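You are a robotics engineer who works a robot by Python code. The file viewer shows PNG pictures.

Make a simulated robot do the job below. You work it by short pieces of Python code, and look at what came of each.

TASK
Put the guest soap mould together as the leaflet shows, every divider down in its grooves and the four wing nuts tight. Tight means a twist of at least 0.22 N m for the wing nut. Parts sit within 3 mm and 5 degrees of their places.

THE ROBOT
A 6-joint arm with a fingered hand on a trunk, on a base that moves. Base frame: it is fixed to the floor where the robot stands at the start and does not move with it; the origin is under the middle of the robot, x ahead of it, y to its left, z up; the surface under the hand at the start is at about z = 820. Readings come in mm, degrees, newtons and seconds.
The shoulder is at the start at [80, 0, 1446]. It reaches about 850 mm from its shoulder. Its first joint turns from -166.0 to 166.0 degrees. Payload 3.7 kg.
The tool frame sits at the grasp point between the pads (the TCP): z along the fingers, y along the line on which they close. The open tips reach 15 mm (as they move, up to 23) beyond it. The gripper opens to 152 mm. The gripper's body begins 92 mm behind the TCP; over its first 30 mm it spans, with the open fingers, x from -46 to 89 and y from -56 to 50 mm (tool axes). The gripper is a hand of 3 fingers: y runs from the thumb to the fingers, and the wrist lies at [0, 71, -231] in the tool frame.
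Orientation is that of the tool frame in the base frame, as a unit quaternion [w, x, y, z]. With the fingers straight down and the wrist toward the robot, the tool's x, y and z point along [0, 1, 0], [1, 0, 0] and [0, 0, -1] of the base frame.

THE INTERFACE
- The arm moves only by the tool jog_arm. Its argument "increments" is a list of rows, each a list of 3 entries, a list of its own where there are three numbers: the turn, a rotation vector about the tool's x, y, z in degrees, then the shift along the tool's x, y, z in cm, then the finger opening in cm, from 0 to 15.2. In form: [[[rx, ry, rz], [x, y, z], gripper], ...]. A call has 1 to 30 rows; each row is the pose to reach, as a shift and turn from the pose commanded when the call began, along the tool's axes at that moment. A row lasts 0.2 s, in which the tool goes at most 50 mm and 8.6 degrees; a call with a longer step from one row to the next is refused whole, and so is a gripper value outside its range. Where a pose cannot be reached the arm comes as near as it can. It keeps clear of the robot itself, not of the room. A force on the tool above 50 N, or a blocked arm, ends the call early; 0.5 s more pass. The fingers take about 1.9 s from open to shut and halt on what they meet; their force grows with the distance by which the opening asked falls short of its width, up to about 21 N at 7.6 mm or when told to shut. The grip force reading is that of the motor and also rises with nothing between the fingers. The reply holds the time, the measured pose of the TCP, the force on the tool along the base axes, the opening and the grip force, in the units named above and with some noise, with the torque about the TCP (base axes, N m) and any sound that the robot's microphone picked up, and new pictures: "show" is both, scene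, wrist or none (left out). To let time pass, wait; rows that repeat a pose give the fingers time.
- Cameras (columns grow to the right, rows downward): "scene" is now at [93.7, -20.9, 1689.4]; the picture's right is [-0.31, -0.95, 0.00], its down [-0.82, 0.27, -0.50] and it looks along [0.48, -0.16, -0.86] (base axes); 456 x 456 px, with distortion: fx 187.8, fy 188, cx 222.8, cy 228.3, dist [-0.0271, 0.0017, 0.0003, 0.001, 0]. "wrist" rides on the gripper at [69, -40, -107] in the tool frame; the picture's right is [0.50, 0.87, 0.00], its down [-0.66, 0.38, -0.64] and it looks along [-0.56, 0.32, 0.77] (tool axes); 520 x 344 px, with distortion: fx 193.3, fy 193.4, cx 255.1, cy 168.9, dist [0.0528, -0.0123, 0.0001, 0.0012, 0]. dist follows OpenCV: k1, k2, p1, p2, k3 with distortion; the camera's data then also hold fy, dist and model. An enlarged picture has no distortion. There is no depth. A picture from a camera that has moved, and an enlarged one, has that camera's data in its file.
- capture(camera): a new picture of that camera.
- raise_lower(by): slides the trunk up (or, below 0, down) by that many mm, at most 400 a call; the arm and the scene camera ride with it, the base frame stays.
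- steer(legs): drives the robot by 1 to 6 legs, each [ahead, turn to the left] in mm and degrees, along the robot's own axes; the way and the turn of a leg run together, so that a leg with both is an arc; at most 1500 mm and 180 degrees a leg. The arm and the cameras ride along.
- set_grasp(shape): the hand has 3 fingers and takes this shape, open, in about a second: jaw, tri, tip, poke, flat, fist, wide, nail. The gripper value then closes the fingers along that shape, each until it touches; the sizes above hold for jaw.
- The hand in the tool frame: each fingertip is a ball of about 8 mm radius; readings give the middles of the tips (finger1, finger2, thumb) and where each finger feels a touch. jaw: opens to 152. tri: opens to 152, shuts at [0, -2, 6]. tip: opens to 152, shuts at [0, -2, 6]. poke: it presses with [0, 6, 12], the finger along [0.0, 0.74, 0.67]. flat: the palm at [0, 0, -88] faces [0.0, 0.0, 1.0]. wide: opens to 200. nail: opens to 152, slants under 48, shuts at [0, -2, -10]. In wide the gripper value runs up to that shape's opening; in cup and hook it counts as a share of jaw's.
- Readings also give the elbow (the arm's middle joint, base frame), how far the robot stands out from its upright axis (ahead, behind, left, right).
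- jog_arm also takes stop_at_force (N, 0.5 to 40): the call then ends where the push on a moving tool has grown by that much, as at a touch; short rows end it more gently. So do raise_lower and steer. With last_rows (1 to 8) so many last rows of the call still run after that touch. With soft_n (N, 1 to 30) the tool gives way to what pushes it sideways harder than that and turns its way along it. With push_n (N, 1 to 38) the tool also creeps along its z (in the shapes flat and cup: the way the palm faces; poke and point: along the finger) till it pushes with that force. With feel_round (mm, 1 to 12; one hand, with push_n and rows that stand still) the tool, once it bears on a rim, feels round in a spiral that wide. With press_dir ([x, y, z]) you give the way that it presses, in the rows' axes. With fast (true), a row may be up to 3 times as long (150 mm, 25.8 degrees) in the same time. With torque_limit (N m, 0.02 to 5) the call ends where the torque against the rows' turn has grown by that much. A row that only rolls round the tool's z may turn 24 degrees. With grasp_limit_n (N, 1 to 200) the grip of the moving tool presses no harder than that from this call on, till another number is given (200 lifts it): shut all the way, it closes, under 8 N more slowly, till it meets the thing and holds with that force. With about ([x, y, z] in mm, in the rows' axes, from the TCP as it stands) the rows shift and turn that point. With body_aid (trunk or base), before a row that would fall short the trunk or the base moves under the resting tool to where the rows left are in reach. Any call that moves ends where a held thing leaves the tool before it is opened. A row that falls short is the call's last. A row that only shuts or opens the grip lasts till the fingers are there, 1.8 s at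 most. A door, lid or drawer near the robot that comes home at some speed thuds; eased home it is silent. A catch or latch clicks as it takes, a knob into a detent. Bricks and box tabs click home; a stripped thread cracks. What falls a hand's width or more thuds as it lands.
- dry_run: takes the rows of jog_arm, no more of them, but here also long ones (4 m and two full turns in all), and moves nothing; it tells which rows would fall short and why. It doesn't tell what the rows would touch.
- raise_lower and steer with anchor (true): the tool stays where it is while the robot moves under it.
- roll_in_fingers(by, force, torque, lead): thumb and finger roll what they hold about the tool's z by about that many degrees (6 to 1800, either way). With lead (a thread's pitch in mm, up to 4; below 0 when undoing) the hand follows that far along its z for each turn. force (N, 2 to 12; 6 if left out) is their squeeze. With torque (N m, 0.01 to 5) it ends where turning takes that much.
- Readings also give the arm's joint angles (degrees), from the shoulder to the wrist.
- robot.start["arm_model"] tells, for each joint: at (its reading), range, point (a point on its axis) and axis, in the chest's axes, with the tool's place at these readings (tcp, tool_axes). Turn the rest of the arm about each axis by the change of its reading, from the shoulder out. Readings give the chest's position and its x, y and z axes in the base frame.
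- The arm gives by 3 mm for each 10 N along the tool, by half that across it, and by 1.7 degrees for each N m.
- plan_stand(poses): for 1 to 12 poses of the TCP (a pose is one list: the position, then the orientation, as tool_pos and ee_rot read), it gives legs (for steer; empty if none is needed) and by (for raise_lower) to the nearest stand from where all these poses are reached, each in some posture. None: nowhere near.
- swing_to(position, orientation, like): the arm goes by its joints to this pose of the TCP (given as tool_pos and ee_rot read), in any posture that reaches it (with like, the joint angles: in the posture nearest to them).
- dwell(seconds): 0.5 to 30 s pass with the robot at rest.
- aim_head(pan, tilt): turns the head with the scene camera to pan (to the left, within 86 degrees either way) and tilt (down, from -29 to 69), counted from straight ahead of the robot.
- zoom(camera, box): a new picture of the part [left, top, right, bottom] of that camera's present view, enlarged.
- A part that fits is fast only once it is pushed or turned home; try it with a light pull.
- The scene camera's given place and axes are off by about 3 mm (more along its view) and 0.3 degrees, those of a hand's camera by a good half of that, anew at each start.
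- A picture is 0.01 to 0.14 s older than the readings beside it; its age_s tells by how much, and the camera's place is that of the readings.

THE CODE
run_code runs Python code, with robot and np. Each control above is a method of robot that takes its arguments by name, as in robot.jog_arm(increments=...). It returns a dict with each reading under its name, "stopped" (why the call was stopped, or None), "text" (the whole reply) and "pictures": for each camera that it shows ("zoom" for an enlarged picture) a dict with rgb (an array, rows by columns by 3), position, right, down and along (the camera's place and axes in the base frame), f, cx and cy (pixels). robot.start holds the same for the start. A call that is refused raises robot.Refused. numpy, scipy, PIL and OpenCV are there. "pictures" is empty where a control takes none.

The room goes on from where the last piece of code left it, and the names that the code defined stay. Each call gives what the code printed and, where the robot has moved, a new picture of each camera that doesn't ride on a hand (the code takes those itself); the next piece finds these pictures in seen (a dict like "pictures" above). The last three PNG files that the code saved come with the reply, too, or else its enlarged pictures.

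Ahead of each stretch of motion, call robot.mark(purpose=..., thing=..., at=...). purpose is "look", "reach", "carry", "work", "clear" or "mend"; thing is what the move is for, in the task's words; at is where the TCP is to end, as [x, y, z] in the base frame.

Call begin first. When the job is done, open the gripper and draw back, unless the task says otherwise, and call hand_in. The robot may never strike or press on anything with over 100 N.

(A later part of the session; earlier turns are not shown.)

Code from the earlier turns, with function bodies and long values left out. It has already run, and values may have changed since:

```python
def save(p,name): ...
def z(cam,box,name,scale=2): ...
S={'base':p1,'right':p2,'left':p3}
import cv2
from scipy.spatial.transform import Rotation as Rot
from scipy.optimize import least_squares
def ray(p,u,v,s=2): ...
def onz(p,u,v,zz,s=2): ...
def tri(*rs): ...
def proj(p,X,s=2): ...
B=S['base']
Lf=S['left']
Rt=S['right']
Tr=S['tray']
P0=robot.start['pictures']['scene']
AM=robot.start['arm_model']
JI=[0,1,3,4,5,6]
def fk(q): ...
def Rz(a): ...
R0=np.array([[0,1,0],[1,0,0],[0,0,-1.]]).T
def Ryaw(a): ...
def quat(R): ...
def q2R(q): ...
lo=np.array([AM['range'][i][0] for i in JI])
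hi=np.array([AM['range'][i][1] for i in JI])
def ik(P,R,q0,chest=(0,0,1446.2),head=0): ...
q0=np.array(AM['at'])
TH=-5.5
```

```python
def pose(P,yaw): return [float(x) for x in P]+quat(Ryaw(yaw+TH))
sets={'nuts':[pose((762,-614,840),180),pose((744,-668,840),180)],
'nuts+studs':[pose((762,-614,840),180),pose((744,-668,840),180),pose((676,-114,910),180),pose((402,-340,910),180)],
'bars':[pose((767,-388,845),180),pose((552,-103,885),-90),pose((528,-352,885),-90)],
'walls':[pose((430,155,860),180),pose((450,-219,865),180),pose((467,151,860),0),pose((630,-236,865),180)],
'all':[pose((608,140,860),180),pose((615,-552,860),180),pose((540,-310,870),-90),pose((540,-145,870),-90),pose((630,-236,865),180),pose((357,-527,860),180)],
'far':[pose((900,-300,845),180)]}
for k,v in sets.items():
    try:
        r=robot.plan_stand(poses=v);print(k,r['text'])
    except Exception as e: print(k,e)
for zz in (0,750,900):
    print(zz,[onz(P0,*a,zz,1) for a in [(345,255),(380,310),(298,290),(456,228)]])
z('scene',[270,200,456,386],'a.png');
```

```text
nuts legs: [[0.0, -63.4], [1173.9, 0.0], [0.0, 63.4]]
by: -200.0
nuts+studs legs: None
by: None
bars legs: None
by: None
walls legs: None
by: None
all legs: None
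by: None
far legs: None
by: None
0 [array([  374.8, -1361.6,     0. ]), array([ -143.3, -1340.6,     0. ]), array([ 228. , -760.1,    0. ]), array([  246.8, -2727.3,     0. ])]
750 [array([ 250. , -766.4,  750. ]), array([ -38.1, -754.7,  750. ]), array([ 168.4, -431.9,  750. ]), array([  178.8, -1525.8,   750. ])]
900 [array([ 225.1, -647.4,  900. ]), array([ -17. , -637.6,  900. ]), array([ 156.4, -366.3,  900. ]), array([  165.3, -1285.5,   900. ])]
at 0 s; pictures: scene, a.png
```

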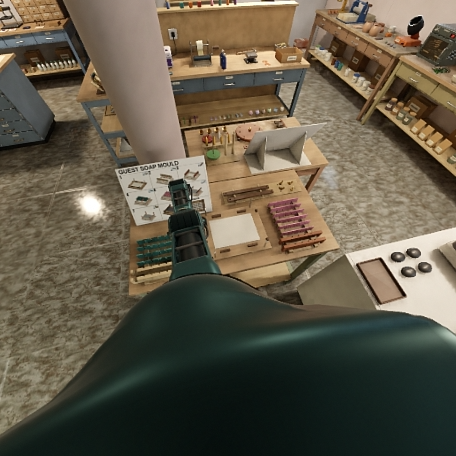

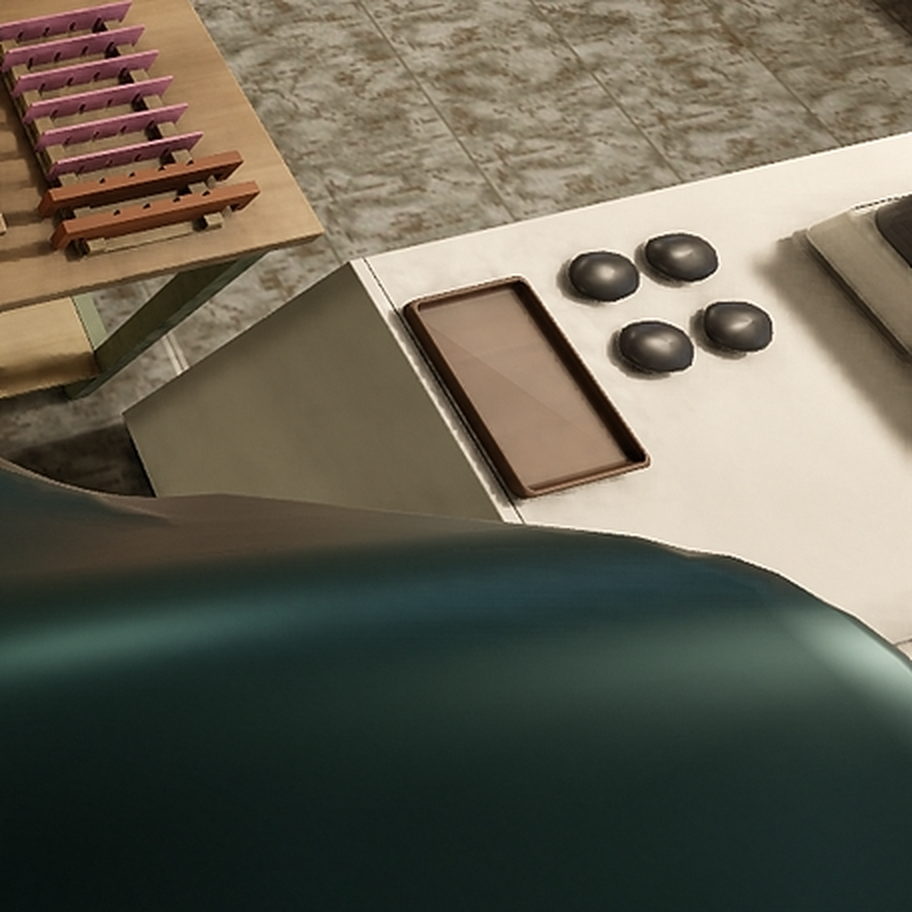

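```python
r=robot.capture(camera='wrist'); print(r.keys()); print(r['text'])
ps=[]
for i in range(6):
    r=robot.capture(camera='wrist'); p=r['pictures']['wrist']; ps.append(np.r_[p['position'],p['right']*1000,p['along']*1000])
print(np.array(ps))
EV=Rz(TH)@np.array([1,0,0.]);EU=Rz(TH)@np.array([0,1,0.])
def T2B(v,u,zz): return v*EV+u*EU+np.array([0,0,zz])
def B2T(P): P=np.array(P,float);return P@Rz(TH)
def Rw(w): return Rot.from_rotvec(np.radians([w[4],w[5],0])).as_matrix()@Ryaw(w[3])
def dense(ws,blend=40):
    # ws rows: x,y,z,yaw,tiltx,tilty,grip(mm)
    ws=[np.array(w,float) for w in ws];out=[ws[0]]
    for i in range(1,len(ws)):
        a,b=ws[i-1],ws[i]
        if i<len(ws)-1:
            c=ws[i+1];bl=blend[i-1] if hasattr(blend,'__len__') else blend
            f1=min(0.5,bl/max(np.linalg.norm(b[:3]-a[:3]),1e-6));f2=min(0.5,bl/max(np.linalg.norm(c[:3]-b[:3]),1e-6))
            s=b+(a-b)*f1;e=b+(c-b)*f2;st=out[-1]
            out+= [st+(s-st)*t for t in np.linspace(0,1,30)[1:]]
            out+= [(1-t)**2*s+2*t*(1-t)*b+t*t*e for t in np.linspace(0,1,20)[1:]]
        else:
            st=out[-1];out+=[st+(b-st)*t for t in np.linspace(0,1,30)[1:]]
    return np.array(out)
def timed(ws,blend=40,step=42,ang=8.0,ramp=2.5):
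    D=dense(ws,blend);d=np.diff(D,axis=0)
    c=np.maximum.reduce([np.linalg.norm(d[:,:3],axis=1)/step,np.linalg.norm(d[:,3:6],axis=1)/ang,np.abs(d[:,6])/18])+1e-9
    s=np.r_[0,np.cumsum(c)];L=s[-1]
    N=max(2,int(np.ceil(L+min(ramp,np.sqrt(L*ramp)))))
    k=np.arange(N)+0.5;vel=np.minimum(1,np.minimum(k,N-k)/ramp)
    while vel.sum()<L:
        N+=1;k=np.arange(N)+0.5;vel=np.minimum(1,np.minimum(k,N-k)/ramp)
    t=np.cumsum(vel)/vel.sum()*L
    return np.array([np.interp(t,s,D[:,j]) for j in range(7)]).T
def rows_of(Wp,P,R):
    return [[np.degrees(Rot.from_matrix(R.T@Rw(w)).as_rotvec()).tolist(),(R.T@(w[:3]-P)/10).tolist(),float(np.clip(w[6]/10,0,15.2))] for w in Wp]
def check(Wp,q,chest,head=0,verbose=False):
    worst=0;qs=[]
    for w in Wp:
        q,e=ik(w[:3],Rw(w),q,chest,head);worst=max(worst,e);qs.append(q[JI])
        if verbose: print(w,q[JI],round(e,1))
    qs=np.array(qs);return worst,qs.min(0),qs.max(0),q
w0=np.r_[robot.start['tool_pos'],0,0,0,152]
w1=np.r_[T2B(412,190,955),-120+TH,0,0,60]
Wp=timed([w0,np.r_[T2B(500,90,935),-60,0,0,120],w1],blend=80)
print(len(Wp),check(Wp,q0,(0,0,1446),verbose=True))
print(robot.dry_run(increments=rows_of(Wp,w0[:3],Rw(w0)))['text'])
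```

```text
dict_keys(['stopped', 'text', 'taken', 'pictures'])
taken
[[ 498.7   59.3 1029.8  866.3  499.4    1.4  322.5 -557.4 -765. ]
 [ 498.7   59.3 1029.8  866.3  499.4    1.4  322.5 -557.4 -765. ]
 [ 498.7   59.3 1029.8  866.3  499.4    1.4  322.5 -557.4 -765. ]
 [ 498.7   59.3 1029.8  866.3  499.4    1.4  322.5 -557.4 -765. ]
 [ 498.7   59.3 1029.8  866.3  499.4    1.4  322.5 -557.4 -765. ]
 [ 498.7   59.3 1029.8  866.3  499.4    1.4  322.5 -557.4 -765. ]]
[536.1  -8.8 923.8  -1.5   0.    0.  151.2] [   1.2   50.4   24.4    0.3 -115.     0.4] 1.6
[533.8  -4.9 924.7  -6.    0.    0.  148.8] [   1.3   50.4   24.3    3.3 -115.     5. ] 3.8
[530.    1.6 926.1 -13.6   0.    0.  144.7] [   1.6   49.9   25.2    8.4 -115.    12.8] 7.8
[526.1   8.2 927.6 -21.2   0.    0.  140.7] [   1.9   48.8   27.3   13.5 -115.    20.7] 12.0
[522.3  14.7 929.  -28.7   0.    0.  136.7] [   2.1   46.8   31.2   18.5 -115.    29. ] 16.0
[518.2  21.5 930.5 -36.3   0.    0.  132.5] [   2.2   43.8   37.2   23.5 -115.    37.9] 19.3
[513.4  29.1 932.1 -43.8   0.    0.  128. ] [   2.    39.3   46.    28.4 -115.    47.8] 20.4
[507.9  37.4 933.8 -51.4   0.    0.  123. ] [   1.7   34.    57.    33.  -115.    58.3] 17.1
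[501.9  46.5 935.6 -59.    0.    0.  117.7] [   1.5   29.2   67.3   36.9 -115.    68.5] 8.3
[495.1  56.4 937.6 -66.5   0.    0.  112.1] [   1.1   25.7   75.    39.8 -113.9   77.8] 0.0
[487.8  66.9 939.6 -74.1   0.    0.  106.1] [   0.2   22.8   80.3   41.2 -110.3   86.3] 0.0
[479.9  78.1 941.7 -81.7   0.    0.   99.8] [  -1.1   19.8   85.5   41.6 -106.3   94.6] 0.0
[471.5  89.9 943.9 -89.2   0.    0.   93.2] [  -2.8   16.9   90.5   41.1 -102.   102.9] 0.0
[462.5 102.3 946.2 -96.8   0.    0.   86.3] [ -4.9  14.1  95.2  39.4 -97.5 111.2] 0.0
[ 453.5  114.7  948.5 -104.3    0.     0.    79.4] [ -7.4  11.4  99.5  36.7 -92.9 119.7] 0.0
[ 444.5  127.2  950.8 -111.9    0.     0.    72.5] [-10.3   9.1 103.2  33.  -88.5 128.4] 0.0
[ 435.5  139.7  953.2 -119.5    0.     0.    65.5] [-13.7   7.  106.5  28.1 -84.4 137.7] 0.0
[ 430.1  147.1  954.5 -124.     0.     0.    61.4] [-15.9   5.9 108.2  24.7 -82.2 143.6] 0.0
[ 428.3  149.6  955.  -125.5    0.     0.    60. ] [-16.7   5.5 108.8  23.5 -81.5 145.6] 0.0
19 (np.float64(20.378140495745185), array([ -16.7,    5.5,   24.3,    0.3, -115. ,    0.4]), array([  2.2,  50.4, 108.8,  41.6, -81.5, 145.6]), array([-16.7,   5.5,   0. , 108.8,  23.5, -81.5, 145.6]))
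would fall short: row 2, 3, 4, 5, 6, 7, 8, 9, 10, 11, 12, 13, 14, 15, 16, 17, 18, 19 (row 2: joint 5 at its end (1 is at the shoulder); short by 3.0 mm and 2.0 degrees; another posture of the arm reaches the last pose; with body_aid the robot looks for a place from which the rows are in reach)
fingertips at the last pose, as now bent (base frame): [[464.0, 74.0, 948.0], [346.0, 158.0, 948.0], [478.0, 219.0, 948.0]]
at 0 s; pictures: scene
```

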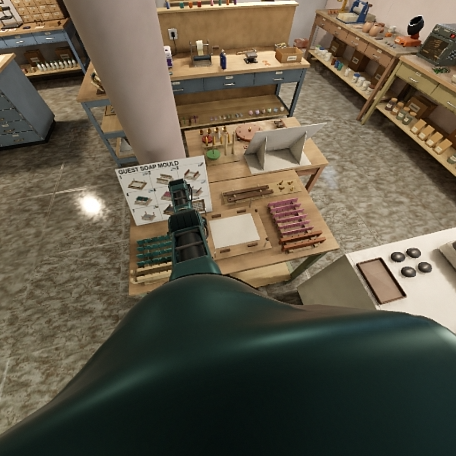

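```python
def softik(P,R,q0,chest,head,margin):
    Pc=Rz(-head)@(np.array(P,float)-np.array(chest));Rc=Rz(-head)@R
    def full(x):
        q=np.zeros(7);q[JI]=x;return q
    def f(x):
        p,r,_=fk(full(x));return np.r_[10*(p-Pc),np.array([300,300,900])*Rot.from_matrix(r@Rc.T).as_rotvec()]
    l=lo+margin;h=hi-margin
    x0=np.clip(np.array(q0)[JI],l+1e-3,h-1e-3)
    s=least_squares(f,x0,bounds=(l,h),max_nfev=80)
    p,r,_=fk(full(s.x))
    return full(s.x),np.linalg.norm(p-Pc),Rz(head)@r
last=robot.start;LOG=[robot.start]
def chest_head(r=None):
    r=r or last
    ax=np.array(r['chest axes']);return np.array(r['chest position']),r['robot x, y, heading'][2]
def plan(ws,blend=40,step=42,ang=7.6,ramp=2.5,margin=3.0,verbose=False,q=None):
    Wp=timed(ws,blend,step,ang,ramp);ch,hd=chest_head();q=np.array(last['joint angles']) if q is None else q
    out=[];qs=[];tl=[];pe=[]
    for i,w in enumerate(Wp):
        m=min(margin,0.8*(i+1),0.5+0.8*(len(Wp)-1-i))
        R=Rw(w);q,e,R2=softik(w[:3],R,q,ch,hd,m)
        t=np.degrees(Rot.from_matrix(R2@R.T).magnitude())
        out.append((w[:3].copy(),R2 if t>0.05 else R,w[6]));qs.append(q[JI]);tl.append(t);pe.append(e)
        if verbose: print(w,q[JI],round(e,1),round(t,1))
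    qs=np.array(qs)
    print('rows',len(out),'max lean %.1f end lean %.1f poserr %.1f'%(max(tl),tl[-1],max(pe)),'maxdq',np.abs(np.diff(qs,axis=0)).max().round(1),'qend',qs[-1])
    return out
def mkrows(path,P,R):
    return [[np.degrees(Rot.from_matrix(R.T@r).as_rotvec()).tolist(),(R.T@(p-P)/10).tolist(),float(np.clip(g/10,0,15.2))] for p,r,g in path]
CMD=[np.array([538.0,-9.4,923.6]),R0.copy(),152.]
path=plan([np.r_[CMD[0],0,0,0,152],np.r_[T2B(490,100,935),-60,0,0,120],w1],blend=80,verbose=True)
print(robot.dry_run(increments=mkrows(path,CMD[0],CMD[1]))['text'])
```

```text
[537.   -7.9 923.9  -1.4   0.    0.  151.2] [   1.1   51.5   22.     0.3 -114.2    0.4] 0.1 0.7
[534.1  -3.5 924.7  -5.7   0.    0.  149. ] [   1.2   52.8   19.1    3.2 -113.4    4.8] 0.1 1.7
[529.3   3.9 926.  -12.8   0.    0.  145.2] [   1.4   54.    16.1    8.1 -112.6   11.9] 0.2 3.2
[524.5  11.2 927.4 -20.    0.    0.  141.4] [   1.6   54.7   14.3   12.8 -112.    19.1] 0.3 5.0
[519.6  18.6 928.7 -27.1   0.    0.  137.5] [   1.8   54.5   14.4   17.6 -112.    26.4] 0.5 6.9
[514.7  26.  930.1 -34.2   0.    0.  133.7] [   1.9   54.    15.1   22.2 -112.    34.1] 0.6 9.0
[509.5  33.8 931.6 -41.4   0.    0.  129.5] [   1.9   53.1   16.7   26.8 -112.    42.2] 0.8 11.4
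[504.   42.  933.2 -48.5   0.    0.  125. ] [   1.8   51.7   19.4   31.  -112.    51. ] 1.1 14.0
[498.1  50.6 934.8 -55.6   0.    0.  120.1] [   1.4   49.6   23.6   34.9 -112.    60.7] 1.4 16.6
[492.   59.6 936.6 -62.7   0.    0.  115. ] [   0.5   46.4   30.5   38.  -112.    71.8] 2.0 18.9
[485.5  68.9 938.5 -69.9   0.    0.  109.5] [  -0.3   22.7   80.2   40.7 -112.    82.9] 0.1 0.6
[478.7  78.6 940.4 -77.    0.    0.  103.7] [  -1.3   20.5   84.2   41.6 -108.6   90.8] 0.0 0.0
[471.7  88.6 942.4 -84.1   0.    0.   97.7] [  -2.6   17.8   88.7   41.6 -104.6   98.4] 0.0 0.0
[464.4  98.9 944.6 -91.3   0.    0.   91.3] [  -4.2   15.3   93.    40.6 -100.4  106.1] 0.0 0.0
[456.9 109.5 946.7 -98.4   0.    0.   84.8] [ -6.1  12.9  97.   38.7 -96.2 113.7] 0.0 0.0
[ 449.4  120.1  948.9 -105.5    0.     0.    78.3] [ -8.4  10.6 100.7  36.  -91.9 121.6] 0.0 0.0
[ 441.8  130.6  951.1 -112.7    0.     0.    71.8] [-11.    8.5 104.   32.3 -87.9 129.8] 0.0 0.0
[ 434.3  141.2  953.3 -119.8    0.     0.    65.2] [-14.    6.7 106.8  27.7 -84.1 138.4] 0.0 0.0
[ 429.8  147.5  954.6 -124.1    0.     0.    61.3] [-16.    5.8 108.4  24.6 -82.1 143.8] 0.0 0.0
[ 428.3  149.6  955.  -125.5    0.     0.    60. ] [-16.7   5.5 108.8  23.4 -81.5 145.7] 0.0 0.0
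rows 20 max lean 18.9 end lean 0.0 poserr 2.0 maxdq 49.7 qend [-16.7   5.5 108.8  23.4 -81.5 145.7]
would fall short: row 11 (row 11: joint 5 at its end (1 is at the shoulder); short by 10.0 mm and 18.0 degrees; another posture of the arm reaches the last pose; with body_aid the robot looks for a place from which the rows are in reach)
fingertips at the last pose, as now bent (base frame): [[463.0, 73.0, 948.0], [345.0, 158.0, 948.0], [477.0, 218.0, 948.0]]
at 0 s; pictures: scene
```

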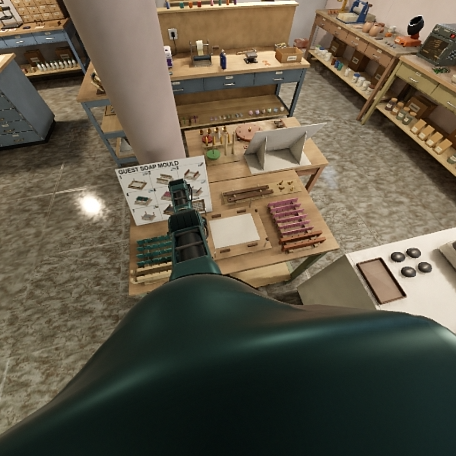

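```python
def fkw(q,ch,hd):
    p,r,_=fk(q);return Rz(hd)@p+ch,Rz(hd)@r
def profile(s,ramp):
    L=s[-1];N=max(2,int(np.ceil(L)))
    while True:
        k=np.arange(N)+0.5;vel=np.minimum(1,np.minimum(k,N-k)/ramp)
        if vel.sum()>=L: break
        N+=1
    return np.cumsum(vel)/vel.sum()*L
def jplan(keys,blend=0.3,step=42,ang=7.8,ramp=2.0,verbose=False,start=None,q=None,ch=None,hd=None):
    """keys: list of (P,R,grip[,seed]); straight in joint space between keys, corners rounded"""
    if ch is None: ch,hd=chest_head()
    st=start or CMD;q=np.array(last['joint angles']) if q is None else q
    K=[]
    for k in [tuple(st)]+list(keys):
        q,e=ik(k[0],k[1],k[3] if len(k)>3 else q,ch,hd)
        if e>1.5: print('!! key out of reach',np.array(k[0]),e,q)
        p,r=fkw(q,ch,hd)
        K.append(np.r_[q,k[2],np.array(k[0])-p,Rot.from_matrix(k[1]@r.T).as_rotvec()])
    pts=[K[0]]
    for i in range(1,len(K)):
        a,b=K[i-1],K[i];s0=pts[-1]
        if i<len(K)-1:
            c=K[i+1];pa,pb,pc=[fkw(x[:7],ch,hd)[0] for x in (a,b,c)]
            bl=blend[i-1] if hasattr(blend,'__len__') else 35
            f1=min(0.5,bl/max(np.linalg.norm(pb-pa),1));f2=min(0.5,bl/max(np.linalg.norm(pc-pb),1))
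            s=b+(a-b)*f1;e=b+(c-b)*f2
            pts+=[s0+(s-s0)*t for t in np.linspace(0,1,25)[1:]]
            pts+=[(1-t)**2*s+2*t*(1-t)*b+t*t*e for t in np.linspace(0,1,15)[1:]]
        else: pts+=[s0+(b-s0)*t for t in np.linspace(0,1,25)[1:]]
    pts=np.array(pts)
    def ps(x):
        p,r=fkw(x[:7],ch,hd);return p+x[8:11],Rot.from_rotvec(x[11:14]).as_matrix()@r,x[7]
    PS=[ps(x) for x in pts]
    c=[max(np.linalg.norm(b[0]-a[0])/step,np.degrees(Rot.from_matrix(a[1].T@b[1]).magnitude())/ang,abs(b[2]-a[2])/18)+1e-9 for a,b in zip(PS,PS[1:])]
    s=np.r_[0,np.cumsum(c)];t=profile(s,ramp)
    X=np.array([np.interp(t,s,pts[:,j]) for j in range(14)]).T
    out=[ps(x) for x in X]
    lean=[np.degrees(np.arccos(min(1,-o[1][2,2]))) for o in out]
    if verbose:
        for o,x,l in zip(out,X,lean): print(B2T(o[0]),round(yaw_of(o[1])),'lean %.1f'%l,round(o[2]),x[:7][JI])
    print('rows',len(out),'max lean %.1f'%max(lean),'qend',X[-1][:7][JI])
    return out
def yaw_of(R): return np.degrees(np.arctan2(R[1,1],R[0,1]))-TH
def RY(y): return Ryaw(y+TH)
path=jplan([(T2B(412,190,955),RY(-120),60,[-17,5,0,109,23,-81,146])],verbose=True)
print(robot.dry_run(increments=mkrows(path,CMD[0],CMD[1]))['text'])
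```

```text
[539.3  42.5 921.7] 4 lean 1.4 151 [   0.8   49.8   25.7   -0.4 -114.5    1. ]
[547.2  43.4 916.7] 0 lean 5.4 147 [   0.1   47.9   29.1    0.6 -113.2    6.9]
[555.9  44.9 911.9] -6 lean 10.3 142 [  -0.9   45.5   33.7    1.9 -111.4   14.9]
[562.2  46.9 908.7] -12 lean 14.7 137 [  -1.8   43.    38.3    3.3 -109.5   23. ]
[566.1  49.4 907. ] -18 lean 18.6 132 [  -2.8   40.6   43.     4.6 -107.7   31. ]
[567.4  52.4 906.5] -25 lean 21.9 127 [  -3.8   38.1   47.7    5.9 -105.8   39.2]
[566.1  56.3 906.8] -32 lean 24.6 122 [  -4.8   35.6   52.3    7.3 -104.    47.3]
[562.3  61.  907.7] -40 lean 26.5 117 [  -5.8   33.1   57.     8.6 -102.1   55.5]
[556.1  66.6 909. ] -49 lean 27.7 111 [  -6.8   30.6   61.8   10.  -100.2   63.7]
[547.8  73.4 910.6] -57 lean 28.1 106 [ -7.8  28.   66.5  11.3 -98.3  71.9]
[537.5  81.4 912.5] -66 lean 27.8 101 [ -8.8  25.5  71.2  12.7 -96.4  80.2]
[525.5  90.7 914.7] -74 lean 26.7 96 [ -9.8  23.   75.9  14.  -94.6  88.4]
[512.  101.3 917.3] -82 lean 24.8 91 [-10.7  20.5  80.7  15.4 -92.7  96.7]
[497.3 113.3 920.5] -90 lean 22.2 86 [-11.7  18.   85.4  16.7 -90.8 104.9]
[481.6 126.6 924.5] -97 lean 18.9 80 [-12.7  15.4  90.1  18.1 -88.9 113.1]
[465.1 141.1 929.6] -103 lean 14.9 75 [-13.7  12.9  94.8  19.4 -87.  121.3]
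[447.9 156.7 936.2] -109 lean 10.5 70 [-14.7  10.4  99.5  20.8 -85.2 129.5]
[430.2 173.  944.6] -115 lean 5.5 65 [-15.7   7.9 104.2  22.1 -83.3 137.6]
[416.6 185.7 952.2] -119 lean 1.4 61 [-16.4   6.1 107.7  23.1 -81.9 143.7]
[412. 190. 955.] -120 lean 0.0 60 [-16.7   5.5 108.8  23.4 -81.5 145.7]
rows 20 max lean 28.1 qend [-16.7   5.5 108.8  23.4 -81.5 145.7]
every row is in reach
fingertips at the last pose, as now bent (base frame): [[463.0, 73.0, 948.0], [345.0, 158.0, 948.0], [477.0, 218.0, 948.0]]
at 0 s; pictures: scene
```

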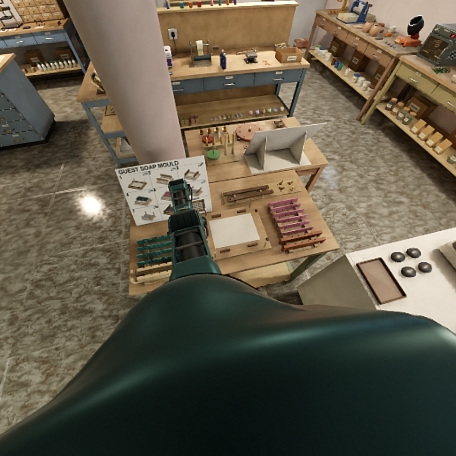

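```python
AX=[np.array(AM['axis'][i])/np.linalg.norm(AM['axis'][i]) for i in JI];PT=[np.array(AM['point'][i]) for i in JI];AT=np.array(AM['at'])[JI]
def skew(a): return np.array([[0,-a[2],a[1]],[a[2],0,-a[0]],[-a[1],a[0],0]])
KS=[skew(a) for a in AX];KK=[k@k for k in KS];TCP0=np.array(AM['tcp']);RT0=Rot.from_matrix(np.array(AM['tool_axes']).T).as_matrix()
def fkj(x):
    R=np.eye(3);t=np.zeros(3);A=[];Pp=[]
    for i in range(6):
        A.append(R@AX[i]);Pp.append(R@PT[i]+t);a=np.radians(x[i]-AT[i])
        Ri=np.eye(3)+np.sin(a)*KS[i]+(1-np.cos(a))*KK[i]
        t=R@(PT[i]-Ri@PT[i])+t;R=R@Ri
    p=R@TCP0+t;A=np.array(A)
    return p,R@RT0,np.vstack([np.cross(A,p-np.array(Pp)).T,300*A.T])
def nik(P,R,x,ch,hd,it=25):
    Pc=Rz(-hd)@(np.array(P,float)-ch);Rc=Rz(-hd)@R;x=np.array(x,float).copy()
    for _ in range(it):
        p,r,J=fkj(x);e=np.r_[Pc-p,300*cv2.Rodrigues(Rc@r.T)[0].ravel()]
        if np.linalg.norm(e)<0.02: break
        d=np.degrees(np.linalg.solve(J.T@J+25*np.eye(6),J.T@e));m=np.abs(d).max()
        x+=d*min(1,25/m);x[2]=max(x[2],0.)
    return x,np.linalg.norm(e)
def marg(x): return min((x-lo).min(),(hi-x).min())
def plan(keys,blend=35,step=42,ang=7.8,ramp=2.0,need=3.0,verbose=False,start=None,q=None,ch=None,hd=None,maxlean=24,quiet=False):
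    """keys: (P, yaw[table frame, continuous], grip[, (tiltx,tilty)]); straight lines, corners rounded, least lean"""
    if ch is None: ch,hd=chest_head()
    st=start or CMD;x0=np.array(last['joint angles'])[JI] if q is None else np.array(q,float)
    y0=yaw_of(st[1]);yq=x0[5]
    # unwrap the present yaw to the key's branch
    y0=YAW[0]+((y0-YAW[0]+180)%360-180) if start is None else st[3]
    rv=Rot.from_matrix(st[1]@RY(y0).T).as_rotvec()
    for _ in range(3):
        y0+=np.degrees(rv[2]);rv=Rot.from_matrix(st[1]@RY(y0).T).as_rotvec()
    ws=[np.r_[st[0],y0+TH,np.degrees(rv[:2]),st[2]]]+[np.r_[k[0],k[1]+TH,(k[3] if len(k)>3 else (0,0)),k[2]] for k in keys]
    D=dense(ws,blend)
    def build(A,phi):
        E=D.copy()
        if A>0:
            c=np.r_[0,np.cumsum(np.abs(np.diff(D[:,3]))+1e-6)];t=c/c[-1]
            b=np.sin(np.pi*t)**0.8 if False else np.sin(np.pi*t)
            E[:,4]+=A*b*np.cos(phi);E[:,5]+=A*b*np.sin(phi)
        d=np.diff(E,axis=0)
        c=np.maximum.reduce([np.linalg.norm(d[:,:3],axis=1)/step,np.linalg.norm(d[:,3:6],axis=1)/ang,np.abs(d[:,6])/18])+1e-9
        s=np.r_[0,np.cumsum(c)];t=profile(s,ramp)
        Wp=np.array([np.interp(t,s,E[:,j]) for j in range(7)]).T
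        x=x0;xs=[];sc=1e9;m0=marg(x0)
        for i,w in enumerate(Wp):
            xn,e=nik(w[:3],Rw(w),x,ch,hd);m=marg(xn)-min(need,m0-0.3+0.4*i)
            if e>0.5: m=-e-50
            x=xn;xs.append(x);sc=min(sc,m)
        return sc,Wp,np.array(xs)
    best=(build(0,0),0)
    if best[0][0]<0 and abs(D[-1,3]-D[0,3])>20:
        for A in range(4,maxlean+1,4):
            c=[build(A,np.radians(ph)) for ph in range(0,360,30)];b=max(c,key=lambda x:x[0])
            if b[0]>best[0][0]: best=(b,A)
            if b[0]>=0: break
    (sc,Wp,xs),A=best
    if verbose:
        for w,x in zip(Wp,xs): print(B2T(w[:3]),w[3:]-[TH,0,0,0],x)
    if not quiet: print('rows',len(Wp),'lean',A,'slack %.1f'%sc,'max dq',np.abs(np.diff(np.vstack([x0,xs]),axis=0)).max().round(1),'qend',xs[-1])
    PL.update(slack=sc,q=xs[-1],yaw=Wp[-1][3]-TH,lean=A)
    return [(w[:3].copy(),Rw(w),w[6]) for w in Wp]
YAW=[5.5];PL={}
import time;t0=time.time()
path=plan([(T2B(412,190,955),-120,60)],verbose=True);print(time.time()-t0)
print(robot.dry_run(increments=mkrows(path,CMD[0],CMD[1]))['text'])
```

```text
[534.8  44.1 924. ] [  3.9  -0.8   0.5 150.8] [   0.7   50.2   25.     0.  -115.6    1.3]
[530.   49.9 925.2] [ -1.   -3.4   1.9 147.2] [  -0.4   51.4   22.2    2.2 -115.2    8.5]
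[523.5  57.5 926.9] [ -7.5  -6.7   3.8 142.4] [  -1.9   52.8   18.9    5.1 -114.2   18. ]
[516.9  65.4 928.5] [-14.2  -9.8   5.7 137.6] [  -3.3   52.7   19.1    8.1 -114.3   27.6]
[510.2  73.3 930.2] [-20.9 -12.8   7.4 132.6] [  -4.6   50.9   23.    11.1 -115.6   37.5]
[503.4  81.5 931.9] [-27.8 -15.4   8.9 127.6] [  -6.    48.4   28.5   14.1 -116.8   47.7]
[496.3  89.8 933.7] [-35.  -17.6  10.2 122.3] [  -7.2   45.6   34.8   17.  -117.6   57.9]
[489.1  98.4 935.5] [-42.2 -19.3  11.2 117. ] [  -8.5   42.6   41.5   19.5 -117.6   67.8]
[481.7 107.2 937.4] [-49.7 -20.4  11.8 111.5] [  -9.6   39.4   48.6   21.7 -117.    77.4]
[474.2 116.1 939.3] [-57.3 -20.8  12.  106. ] [ -10.6   36.1   56.    23.4 -115.8   86.5]
[466.7 125.  941.2] [-64.8 -20.4  11.8 100.5] [ -11.6   32.7   63.4   24.7 -114.    94.9]
[459.3 133.8 943.1] [-72.3 -19.3  11.2  95. ] [ -12.4   29.2   70.7   25.6 -111.6  102.6]
[452.1 142.4 944.9] [-79.5 -17.6  10.2  89.7] [ -13.1   25.8   77.7   26.2 -108.7  109.7]
[445.1 150.7 946.7] [-86.7 -15.4   8.9  84.4] [ -13.7   22.4   84.3   26.5 -105.2  116.2]
[438.2 158.9 948.4] [-93.6 -12.8   7.4  79.4] [ -14.2   18.9   90.3   26.4 -101.3  122.3]
[431.5 166.8 950.1] [-100.3   -9.8    5.7   74.4] [-14.7  15.5  95.9  26.2 -96.9 128.2]
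[424.9 174.7 951.7] [-107.    -6.7    3.8   69.6] [-15.2  12.1 100.8  25.6 -92.1 133.9]
[418.4 182.4 953.4] [-113.5   -3.4    1.9   64.8] [-15.9   8.8 105.1  24.7 -86.9 139.7]
[413.6 188.1 954.6] [-118.4   -0.8    0.5   61.2] [-16.5   6.3 108.   23.8 -82.9 144.1]
[412. 190. 955.] [-120.   -0.    0.   60.] [-16.7   5.5 108.8  23.4 -81.5 145.7]
rows 20 lean 24 slack -4.9 max dq 10.2 qend [-16.7   5.5 108.8  23.4 -81.5 145.7]
1.53741455078125
would fall short: row 7, 8, 9, 10, 11 (row 7: joint 5 at its end (1 is at the shoulder); short by 7.0 mm and 4.0 degrees; another posture of the arm reaches the last pose; with body_aid the robot looks for a place from which the rows are in reach)
fingertips at the last pose, as now bent (base frame): [[463.0, 73.0, 948.0], [345.0, 158.0, 948.0], [477.0, 218.0, 948.0]]
at 0 s; pictures: scene
```

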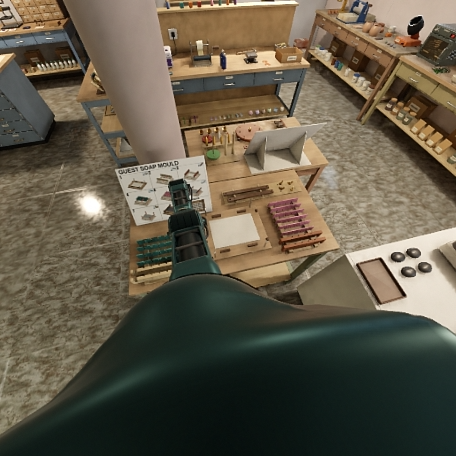

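```python
for mid in [(T2B(560,100,925),-55,105),(T2B(570,110,925),-60,105),(T2B(580,120,925),-65,100)]:
    path=plan([mid,(T2B(412,190,955),-120,60)],blend=70,maxlean=0,verbose=False)
path=plan([(T2B(575,110,922),-62,105),(T2B(412,190,955),-120,60)],blend=70,maxlean=0,verbose=True)
```

```text
rows 19 lean 0 slack -1685.1 max dq 312.5 qend [  -16.7  1805.5   108.8    23.4   -81.5 -1654.3]
rows 19 lean 0 slack -1269.9 max dq 331.6 qend [ -16.7  725.5  108.8  203.4 -278.6 -394.3]
rows 19 lean 0 slack -1328.3 max dq 343.5 qend [ -16.7  365.5  108.8   23.4  -81.5 -214.3]
[537.5  44.1 923.6] [  3.7   0.    0.  150.7] [   1.1   50.8   23.8    0.6 -114.6    0.9]
[540.6  49.6 923.4] [ -1.9   0.    0.  146.9] [   1.3   55.4   13.5    4.2 -108.6    6.1]
[544.9  57.  923.3] [ -9.3   0.    0.  141.7] [   1.5   54.4   16.     9.  -109.4   13.3]
[549.1  64.5 923.1] [-16.6   0.    0.  136.6] [  1.7  61.1   0.9  13.  -99.7  18.2]
[553.3  71.9 922.9] [-24.    0.    0.  131.4] [   1.8   56.9   10.6   17.7 -103.3   26.2]
[557.3  79.3 922.8] [-31.4   0.    0.  126.3] [  1.9  62.5   0.   21.3 -94.   29.9]
[559.8  86.9 922.9] [-38.8   0.    0.  121.1] [  1.8  58.4   6.7  25.8 -96.1  38. ]
[560.1  94.8 923.4] [-46.2   0.    0.  115.9] [  1.7  59.1   4.8  29.6 -91.8  43.6]
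[558.  102.9 924.3] [-53.6   0.    0.  110.6] [   1.   257.6    0.    66.4 -174.5 -246.2]
[553.2 111.3 925.7] [-60.9   0.    0.  105.2] [   3.   389.7   25.   138.5 -136.4 -120.8]
[544.9 120.1 927.8] [-68.3   0.    0.   99.8] [   0.1  396.5   53.5  218.9 -259.6 -102.5]
[532.7 129.3 930.5] [-75.7   0.    0.   94.3] [  -0.9  391.7   63.   220.1 -261.4  -93. ]
[515.6 139.1 934. ] [-83.1   0.    0.   88.6] [  -2.3  386.6   72.7  220.3 -263.5  -83.3]
[495.  149.3 938.2] [-90.5   0.    0.   82.9] [  -4.2  381.5   82.   219.3 -266.1  -73.5]
[474.2 159.5 942.4] [-97.9   0.    0.   77.2] [  -6.5  376.9   90.1  217.2 -269.2  -64.1]
[453.5 169.6 946.6] [-105.2    0.     0.    71.5] [  -9.3  372.7   97.2  213.8 -272.4  -54.5]
[432.7 179.8 950.8] [-112.6    0.     0.    65.7] [ -12.6  368.8  103.4  209.2 -275.7  -44.7]
[417.2 187.5 953.9] [-118.2    0.     0.    61.4] [ -15.6  366.3  107.5  205.  -277.9  -37. ]
[412. 190. 955.] [-120.    0.    0.   60.] [ -16.7  365.5  108.8  203.4 -278.6  -34.3]
rows 19 lean 0 slack -1255.5 max dq 289.7 qend [ -16.7  365.5  108.8  203.4 -278.6  -34.3]
at 0 s; pictures: none, as the robot has not moved
```

```python
def relax(Wp,x0,xe,ch,hd,need=3.0,ws=12.0):
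    N=len(Wp);X=np.array([x0+(xe-x0)*(i+1)/N for i in range(N)])
    Pc=[Rz(-hd)@(w[:3]-ch) for w in Wp];Rc=[Rz(-hd)@Rw(w) for w in Wp]
    m0=marg(x0);me=marg(xe)
    mm=np.array([min(need,m0+0.6*(i+1),me+0.6*(N-1-i)) for i in range(N-1)])
    L=(lo[None]+mm[:,None]).copy();L[:,2]=np.minimum(8,min(x0[2],xe[2]));L=L.ravel();H=(hi[None]-mm[:,None]).ravel()
    wt=np.array([1,1,3,0.8,0.8,0.5])
    D2=np.zeros((N+1,N+1))
    for i in range(N+1):
        D2[i,i]=-2
        D2[i,max(i-1,0)]+=1;D2[i,min(i+1,N)]+=1
    def fj(v):
        Xs=np.vstack([x0,v.reshape(-1,6),xe]);F=[];J=np.zeros((6*(N-1)+6*(N+1),6*(N-1)))
        for i in range(N-1):
            p,r,Jx=fkj(Xs[i+1]);F.append(wt*np.r_[p-Pc[i],300*cv2.Rodrigues(r@Rc[i].T)[0].ravel()])
            J[6*i:6*i+6,6*i:6*i+6]=wt[:,None]*Jx*np.pi/180
        J[6*(N-1):]=ws*np.kron(D2[:,1:N],np.eye(6))
        return np.r_[np.concatenate(F),ws*(D2@Xs).ravel()],J
    s=least_squares(lambda v:fj(v)[0],np.clip(X[:-1].ravel(),L+1e-3,H-1e-3),jac=lambda v:fj(v)[1],bounds=(L,H),max_nfev=60)
    return np.vstack([s.x.reshape(-1,6),xe])
def endik(P,R,ch,hd):
    wr=Rz(-hd)@(np.array(P)+R@np.array([0,70.7,-230.5])-ch);d=np.degrees(np.arctan2(wr[1],wr[0]-80))
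    rel=(np.degrees(np.arctan2(R[1,1],R[0,1]))-hd-d+180)%360-180
    return nik(P,R,[-d,30,70,-35*np.sin(np.radians(rel)),-90,-rel],ch,hd,it=40)
def plan(keys,blend=35,step=42,ang=7.8,ramp=2.0,need=3.0,verbose=False,start=None,q=None,ch=None,hd=None,quiet=False,force_relax=False):
    if ch is None: ch,hd=chest_head()
    st=start or CMD;x0=np.array(last['joint angles'])[JI] if q is None else np.array(q,float)
    x0,_=nik(st[0],st[1],x0,ch,hd,it=3) if x0[2]>15 else (x0,0)
    y0=yaw_of(st[1]);y0=YAW[0]+((y0-YAW[0]+180)%360-180) if start is None else st[3]
    for _ in range(4):
        rv=Rot.from_matrix(st[1]@RY(y0).T).as_rotvec();y0+=np.degrees(rv[2])
    ws=[np.r_[st[0],y0+TH,np.degrees(rv[:2]),st[2]]]+[np.r_[k[0],k[1]+TH,(k[3] if len(k)>3 else (0,0)),k[2]] for k in keys]
    D=dense(ws,blend);d=np.diff(D,axis=0)
    for tr in range(6):
        c=np.maximum.reduce([np.linalg.norm(d[:,:3],axis=1)/step,np.linalg.norm(d[:,3:6],axis=1)/ang,np.abs(d[:,6])/18])+1e-9
        s=np.r_[0,np.cumsum(c)];t=profile(s,ramp)
        Wp=np.array([np.interp(t,s,D[:,j]) for j in range(7)]).T
        x=x0;xs=[];sc=1e9;m0=marg(x0)
        for i,w in enumerate(Wp):
            x,e=nik(w[:3],Rw(w),x,ch,hd);m=marg(x)-min(need,m0-0.3+0.4*i)
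            if e>0.5: m=-e-50
            xs.append(x);sc=min(sc,m)
        out=[(w[:3].copy(),Rw(w),w[6]) for w in Wp];rl=False
        if sc>=0 and not force_relax: break
        xe,e=endik(Wp[-1][:3],Rw(Wp[-1]),ch,hd)
        if e>0.5 or marg(xe)<0: print('!! END OUT OF REACH',e,xe);sc=-99;break
        xs=relax(Wp,x0,xe,ch,hd,need);rl=True;out=[]
        for x,w in zip(xs,Wp):
            p,r,_=fkj(x);out.append((Rz(hd)@p+ch,Rz(hd)@r,w[6]))
        o=[tuple(st[:3])]+out
        ma=max(np.degrees(Rot.from_matrix(a[1].T@b[1]).magnitude()) for a,b in zip(o,o[1:]));ms=max(np.linalg.norm(a[0]-b[0]) for a,b in zip(o,o[1:]))
        sc=0
        if ma<8.4 and ms<48: break
        ang*=0.93;step*=0.95
    xs=np.array(xs);lean=[np.degrees(np.arccos(min(1,-o[1][2,2]))) for o in out]
    dev=[np.linalg.norm(o[0]-w[:3]) for o,w in zip(out,Wp)]
    if verbose:
        for o,x,l in zip(out,xs,lean): print(B2T(o[0]),round(yaw_of(o[1])),'lean %.1f'%l,round(o[2]),x)
    if not quiet: print('rows',len(Wp),'relaxed' if rl else 'exact','lean %.1f dev %.0f slack %.1f'%(max(lean),max(dev),sc),'max dq',np.abs(np.diff(np.vstack([x0,xs]),axis=0)).max().round(1),'qend',xs[-1])
    PL.update(slack=sc,q=xs[-1],yaw=Wp[-1][3]-TH,relaxed=rl,lean=max(lean))
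    return out
t0=time.time()
path=plan([(T2B(412,190,955),-120,60)],verbose=True);print(time.time()-t0)
print(robot.dry_run(increments=mkrows(path,CMD[0],CMD[1]))['text'])
```

```text
[537.4  45.7 923.6] 3 lean 0.1 151 [   1.1   50.2   25.     1.2 -115.1    1.8]
[537.7  52.1 924.2] -2 lean 0.1 147 [   1.    50.7   24.1    4.6 -114.5    7.1]
[538.   60.7 925. ] -9 lean 0.3 142 [   0.8   50.9   23.9    9.1 -113.9   14.2]
[538.3  70.8 925.9] -16 lean 0.7 137 [   0.6   50.4   25.1   14.3 -113.3   22.6]
[538.9  81.7 926.7] -25 lean 1.0 132 [   0.4   49.    28.2   19.7 -112.7   31.9]
[538.8  92.8 927.6] -33 lean 1.2 126 [   0.1   46.7   33.2   24.9 -112.1   41.6]
[534.7 103.2 929.1] -41 lean 1.6 121 [  -0.2   43.5   40.1   29.8 -112.    51.3]
[526.8 112.3 931.2] -48 lean 1.9 116 [  -0.6   39.5   48.4   33.9 -112.    60.7]
[514.5 119.8 933.8] -54 lean 2.1 111 [  -1.    35.    57.3   37.2 -112.    69.6]
[498.9 125.8 936.7] -60 lean 2.3 106 [  -1.6   30.4   66.3   39.6 -111.7   78. ]
[483.3 131.4 939.5] -66 lean 2.1 101 [  -2.4   26.    74.8   40.9 -110.3   86.1]
[469.2 137.6 942.1] -72 lean 1.8 96 [  -3.4   21.9   82.4   41.2 -107.7   93.9]
[456.9 144.4 944.4] -80 lean 1.6 91 [  -4.8   18.2   88.8   40.5 -104.1  101.7]
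[446.3 151.9 946.5] -87 lean 1.5 86 [  -6.5   15.    94.2   38.9 -100.   109.6]
[437.2 159.8 948.5] -95 lean 1.5 80 [ -8.4  12.3  98.6  36.5 -95.6 117.4]
[429.4 167.8 950.3] -102 lean 1.4 75 [-10.4  10.  102.1  33.5 -91.4 125. ]
[422.8 175.4 952. ] -108 lean 1.0 70 [-12.5   8.2 104.8  30.4 -87.7 132.1]
[417.6 182.2 953.5] -114 lean 0.6 65 [-14.4   6.9 106.8  27.4 -84.7 138.3]
[414.  187.3 954.6] -118 lean 0.2 61 [-15.8   5.9 108.2  24.9 -82.6 143. ]
[412. 190. 955.] -120 lean 0.0 60 [-16.7   5.5 108.8  23.4 -81.5 145.7]
rows 20 relaxed lean 2.3 dev 42 slack 0.0 max dq 9.7 qend [-16.7   5.5 108.8  23.4 -81.5 145.7]
0.4763925075531006
every row is in reach
fingertips at the last pose, as now bent (base frame): [[463.0, 73.0, 948.0], [345.0, 158.0, 948.0], [477.0, 218.0, 948.0]]
at 0 s; pictures: scene
```

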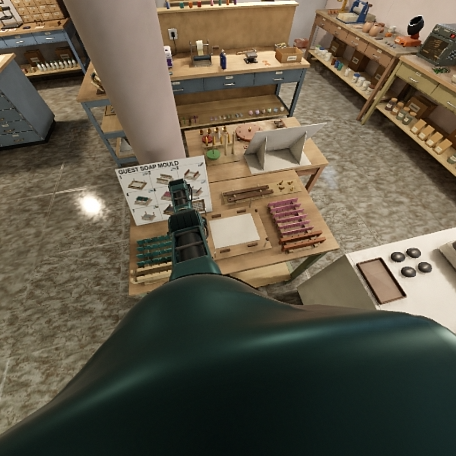

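```python
def show(r):
    R=q2R(r['ee_rot'])
    print('t',r.get('time_s'),'stopped',r['stopped'],'| T',B2T(r['tool_pos']),'yaw %.1f'%yaw_of(R),'F(T)',B2T(r['wrist_force']),'Tq',np.round(B2T(r['ft_torque']),2).tolist(),'gap',r['finger_gap'],'gf',r['grip_force'],'tips',r['fingertips'])
    ex=[l for l in r['text'].split('\n') if not any(l.startswith(k) for k in ('time_s','tool_pos','ee_rot','wrist_force','ft_torque','finger_gap','grip_force','shape','fingertips:','joint angles','elbow','trunk travel','robot x','stands out','chest','head pan'))]
    if ex: print('   ',' | '.join(ex))
def note(r):
    global last
    last=r;LOG.append({k:v for k,v in r.items() if k!='pictures'});return r
def run(path,quiet=False,**kw):
    global CMD
    assert PL.get('slack',0)>-3,'plan not feasible'
    for i in range(0,len(path),30):
        seg=path[i:i+30]
        r=note(robot.jog_arm(increments=mkrows(seg,CMD[0],CMD[1]),**kw))
        if r['stopped'] or kw.get('push_n') or kw.get('soft_n'):
            CMD[:]=[np.array(r['tool_pos'],float),q2R(r['ee_rot']),seg[-1][2]]
        else: CMD[:]=[seg[-1][0].copy(),seg[-1][1].copy(),seg[-1][2]]
        y=yaw_of(CMD[1]);YAW[0]=PL['yaw']+((y-PL['yaw']+180)%360-180)
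        if r['stopped']: break
    if not quiet: show(r)
    return r
def mark(p,thing,P): robot.mark(purpose=p,thing=thing,at=[float(x) for x in P])
mark('reach','long wall',T2B(412,190,857))
r=note(robot.set_grasp(shape='tri'));show(r)
r=run(path,show='wrist');print(r['text'])
save(r['pictures']['wrist'],'a.png');H1=r['pictures']['wrist'];print({a:b for a,b in H1.items() if a!='rgb'})
```

```text
t 0.9 stopped None | T [535.4  41.4 923.5] yaw 5.5 F(T) [ 0.1 -0.2  0. ] Tq [0.01, 0.03, 0.03] gap 151.9 gf 0.0 tips [[73.0, 41.7, 5.9], [-72.8, 42.6, 5.6], [0.5, -84.6, 6.1]]
t 5.4 stopped None | T [412.3 190.  953.4] yaw -119.9 F(T) [-0.5  0.3 -0.8] Tq [0.01, 0.01, 0.03] gap 56.9 gf 0.0 tips [[30.6, 17.8, 6.3], [-30.8, 18.2, 6.0], [-0.2, -36.7, 5.3]]
    joints allow a turn about the tool's z of: [20.0, -60.0]
time_s: 5.4
tool_pos: [428.6, 149.6, 953.4]
ee_rot: [-0.001, 0.953, -0.304, -0.001]
wrist_force: [-0.5, 0.3, -0.8]
ft_torque: [0.01, 0.01, 0.03]
finger_gap: 56.9
grip_force: 0.0
shape: tri
fingertips: [[30.6, 17.8, 6.3], [-30.8, 18.2, 6.0], [-0.2, -36.7, 5.3]]
joint angles: [-16.7, 5.5, 0.0, 108.6, 23.6, -81.3, 145.5]
elbow: [145.7, 17.3, 1111.3]
joints allow a turn about the tool's z of: [20.0, -60.0]
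trunk travel left (down, up): [-806.0, 34.0]
robot x, y, heading: [0.3, -2.1, 0.1]
stands out: [538.0, 268.0, 304.0, 304.0]
chest position: [0.4, -0.6, 1446.2]
chest axes: [[1.0, 0.0, 0.0001], [0.0, 1.0, 0.0], [-0.0001, 0.0, 1.0]]
head pan, tilt: [-18.2, 59.8]
{'position': array([ 508.8,  143.7, 1060.1]), 'right': array([-0.1, -1. , -0. ]), 'down': array([-0.8,  0.1,  0.6]), 'along': array([-0.6,  0.1, -0.8]), 'f': 193.3, 'cx': 255.1, 'cy': 168.9, 'fy': 193.4, 'dist': array([ 0.1, -0. ,  0. ,  0. ,  0. ]), 'model': 'radial', 'age_s': 0.025}
at 5 s; pictures: scene, a.png
```

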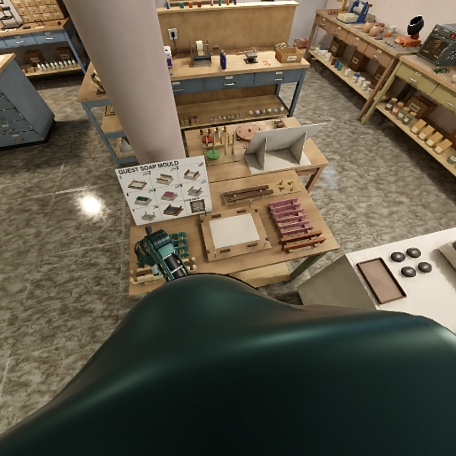

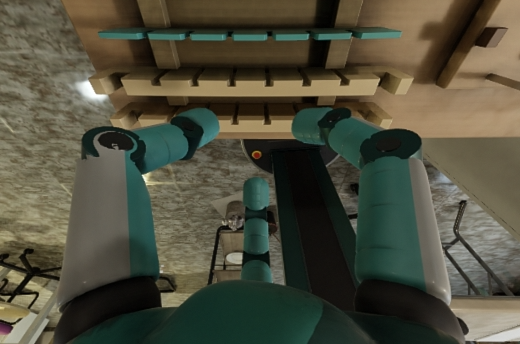

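```python
S['leaf']=z('scene',[140,153,216,229],'a.png')
S['base2']=z('scene',[198,196,274,272],'b.png')
S['left2']=z('scene',[125,222,201,298],'c.png')
print(np.array(S['base2']['position']).tolist(),np.array(S['base']['position']).tolist())
```

```text
[93.4, -20.9, 1689.4] [93.7, -20.9, 1689.4]
at 5 s; pictures: a.png, b.png, c.png
```

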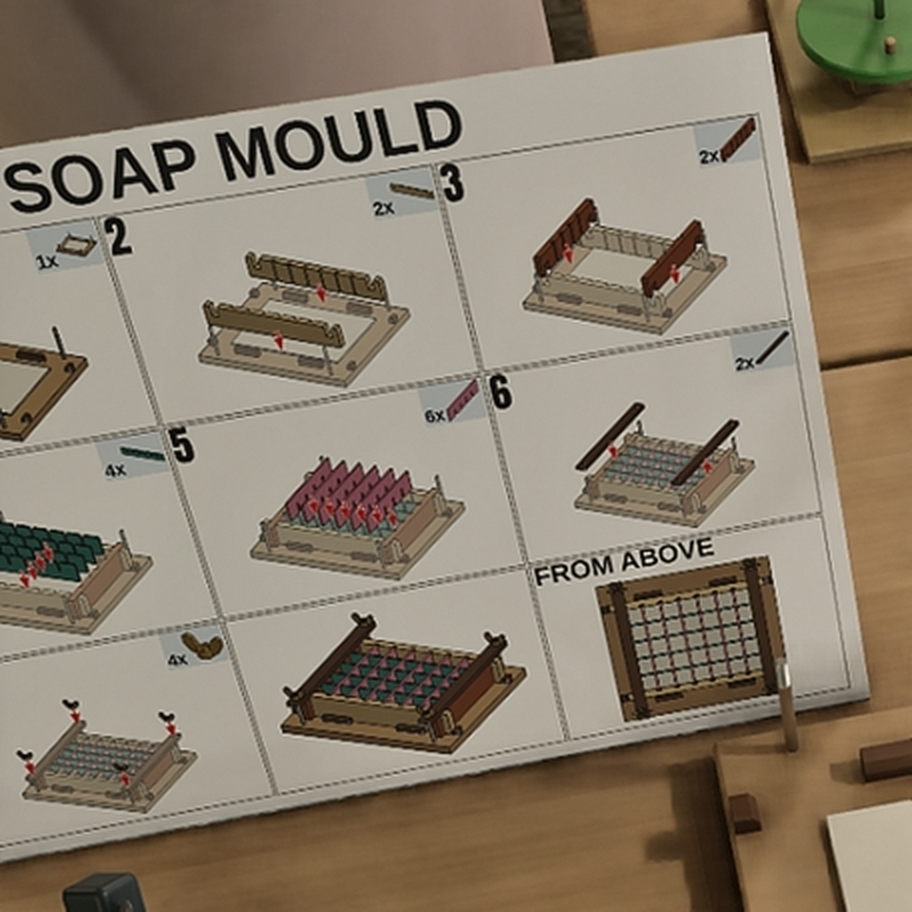

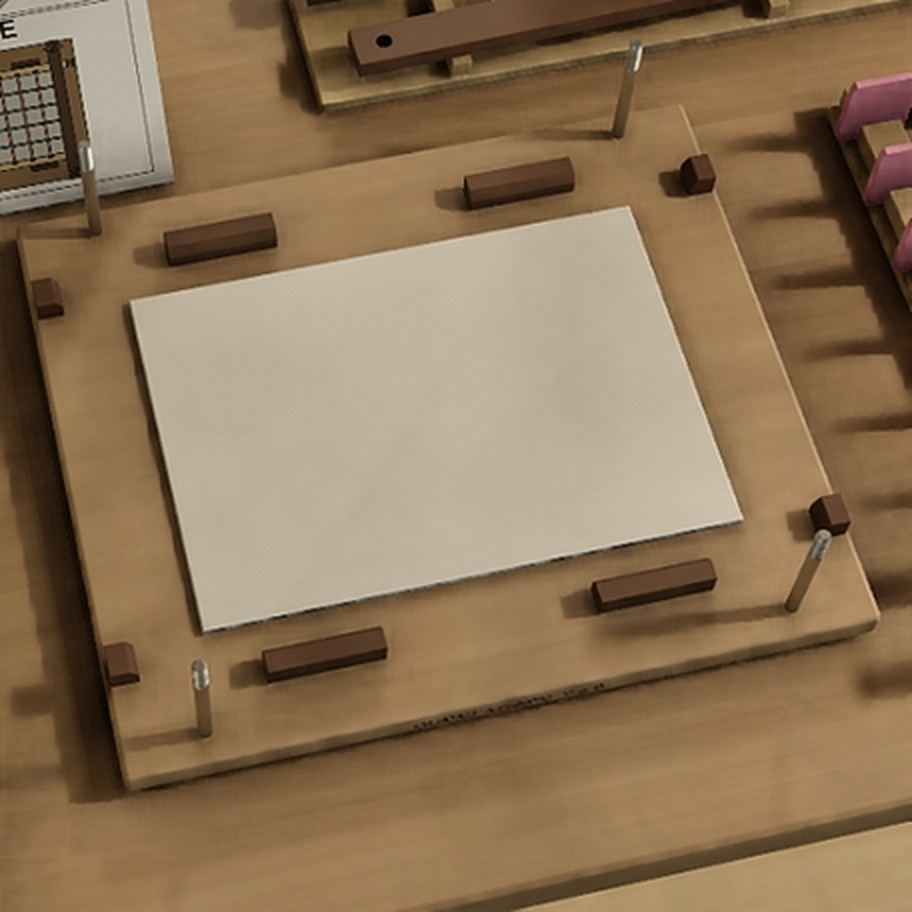

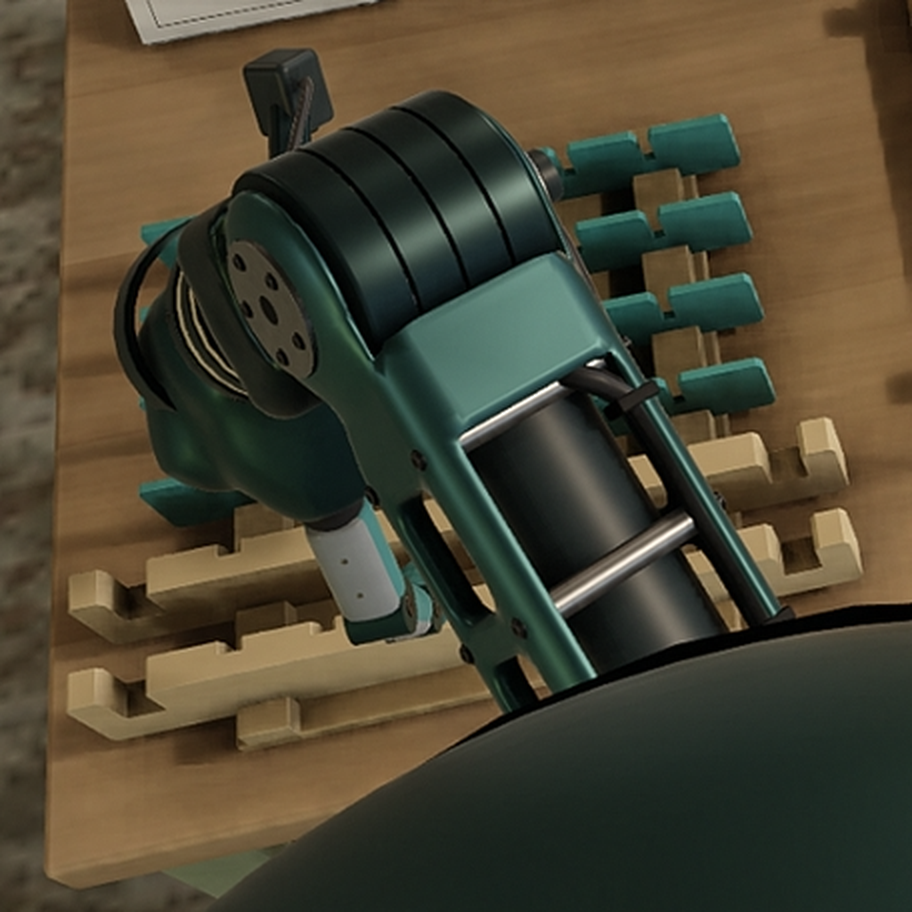

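```python
S['h1a']=z('wrist',[80,15,260,135],'a.png')
S['h1b']=z('wrist',[250,15,430,135],'b.png')
S['h1c']=z('wrist',[200,100,380,220],'c.png')
```

```text
at 5 s; pictures: a.png, b.png, c.png
```

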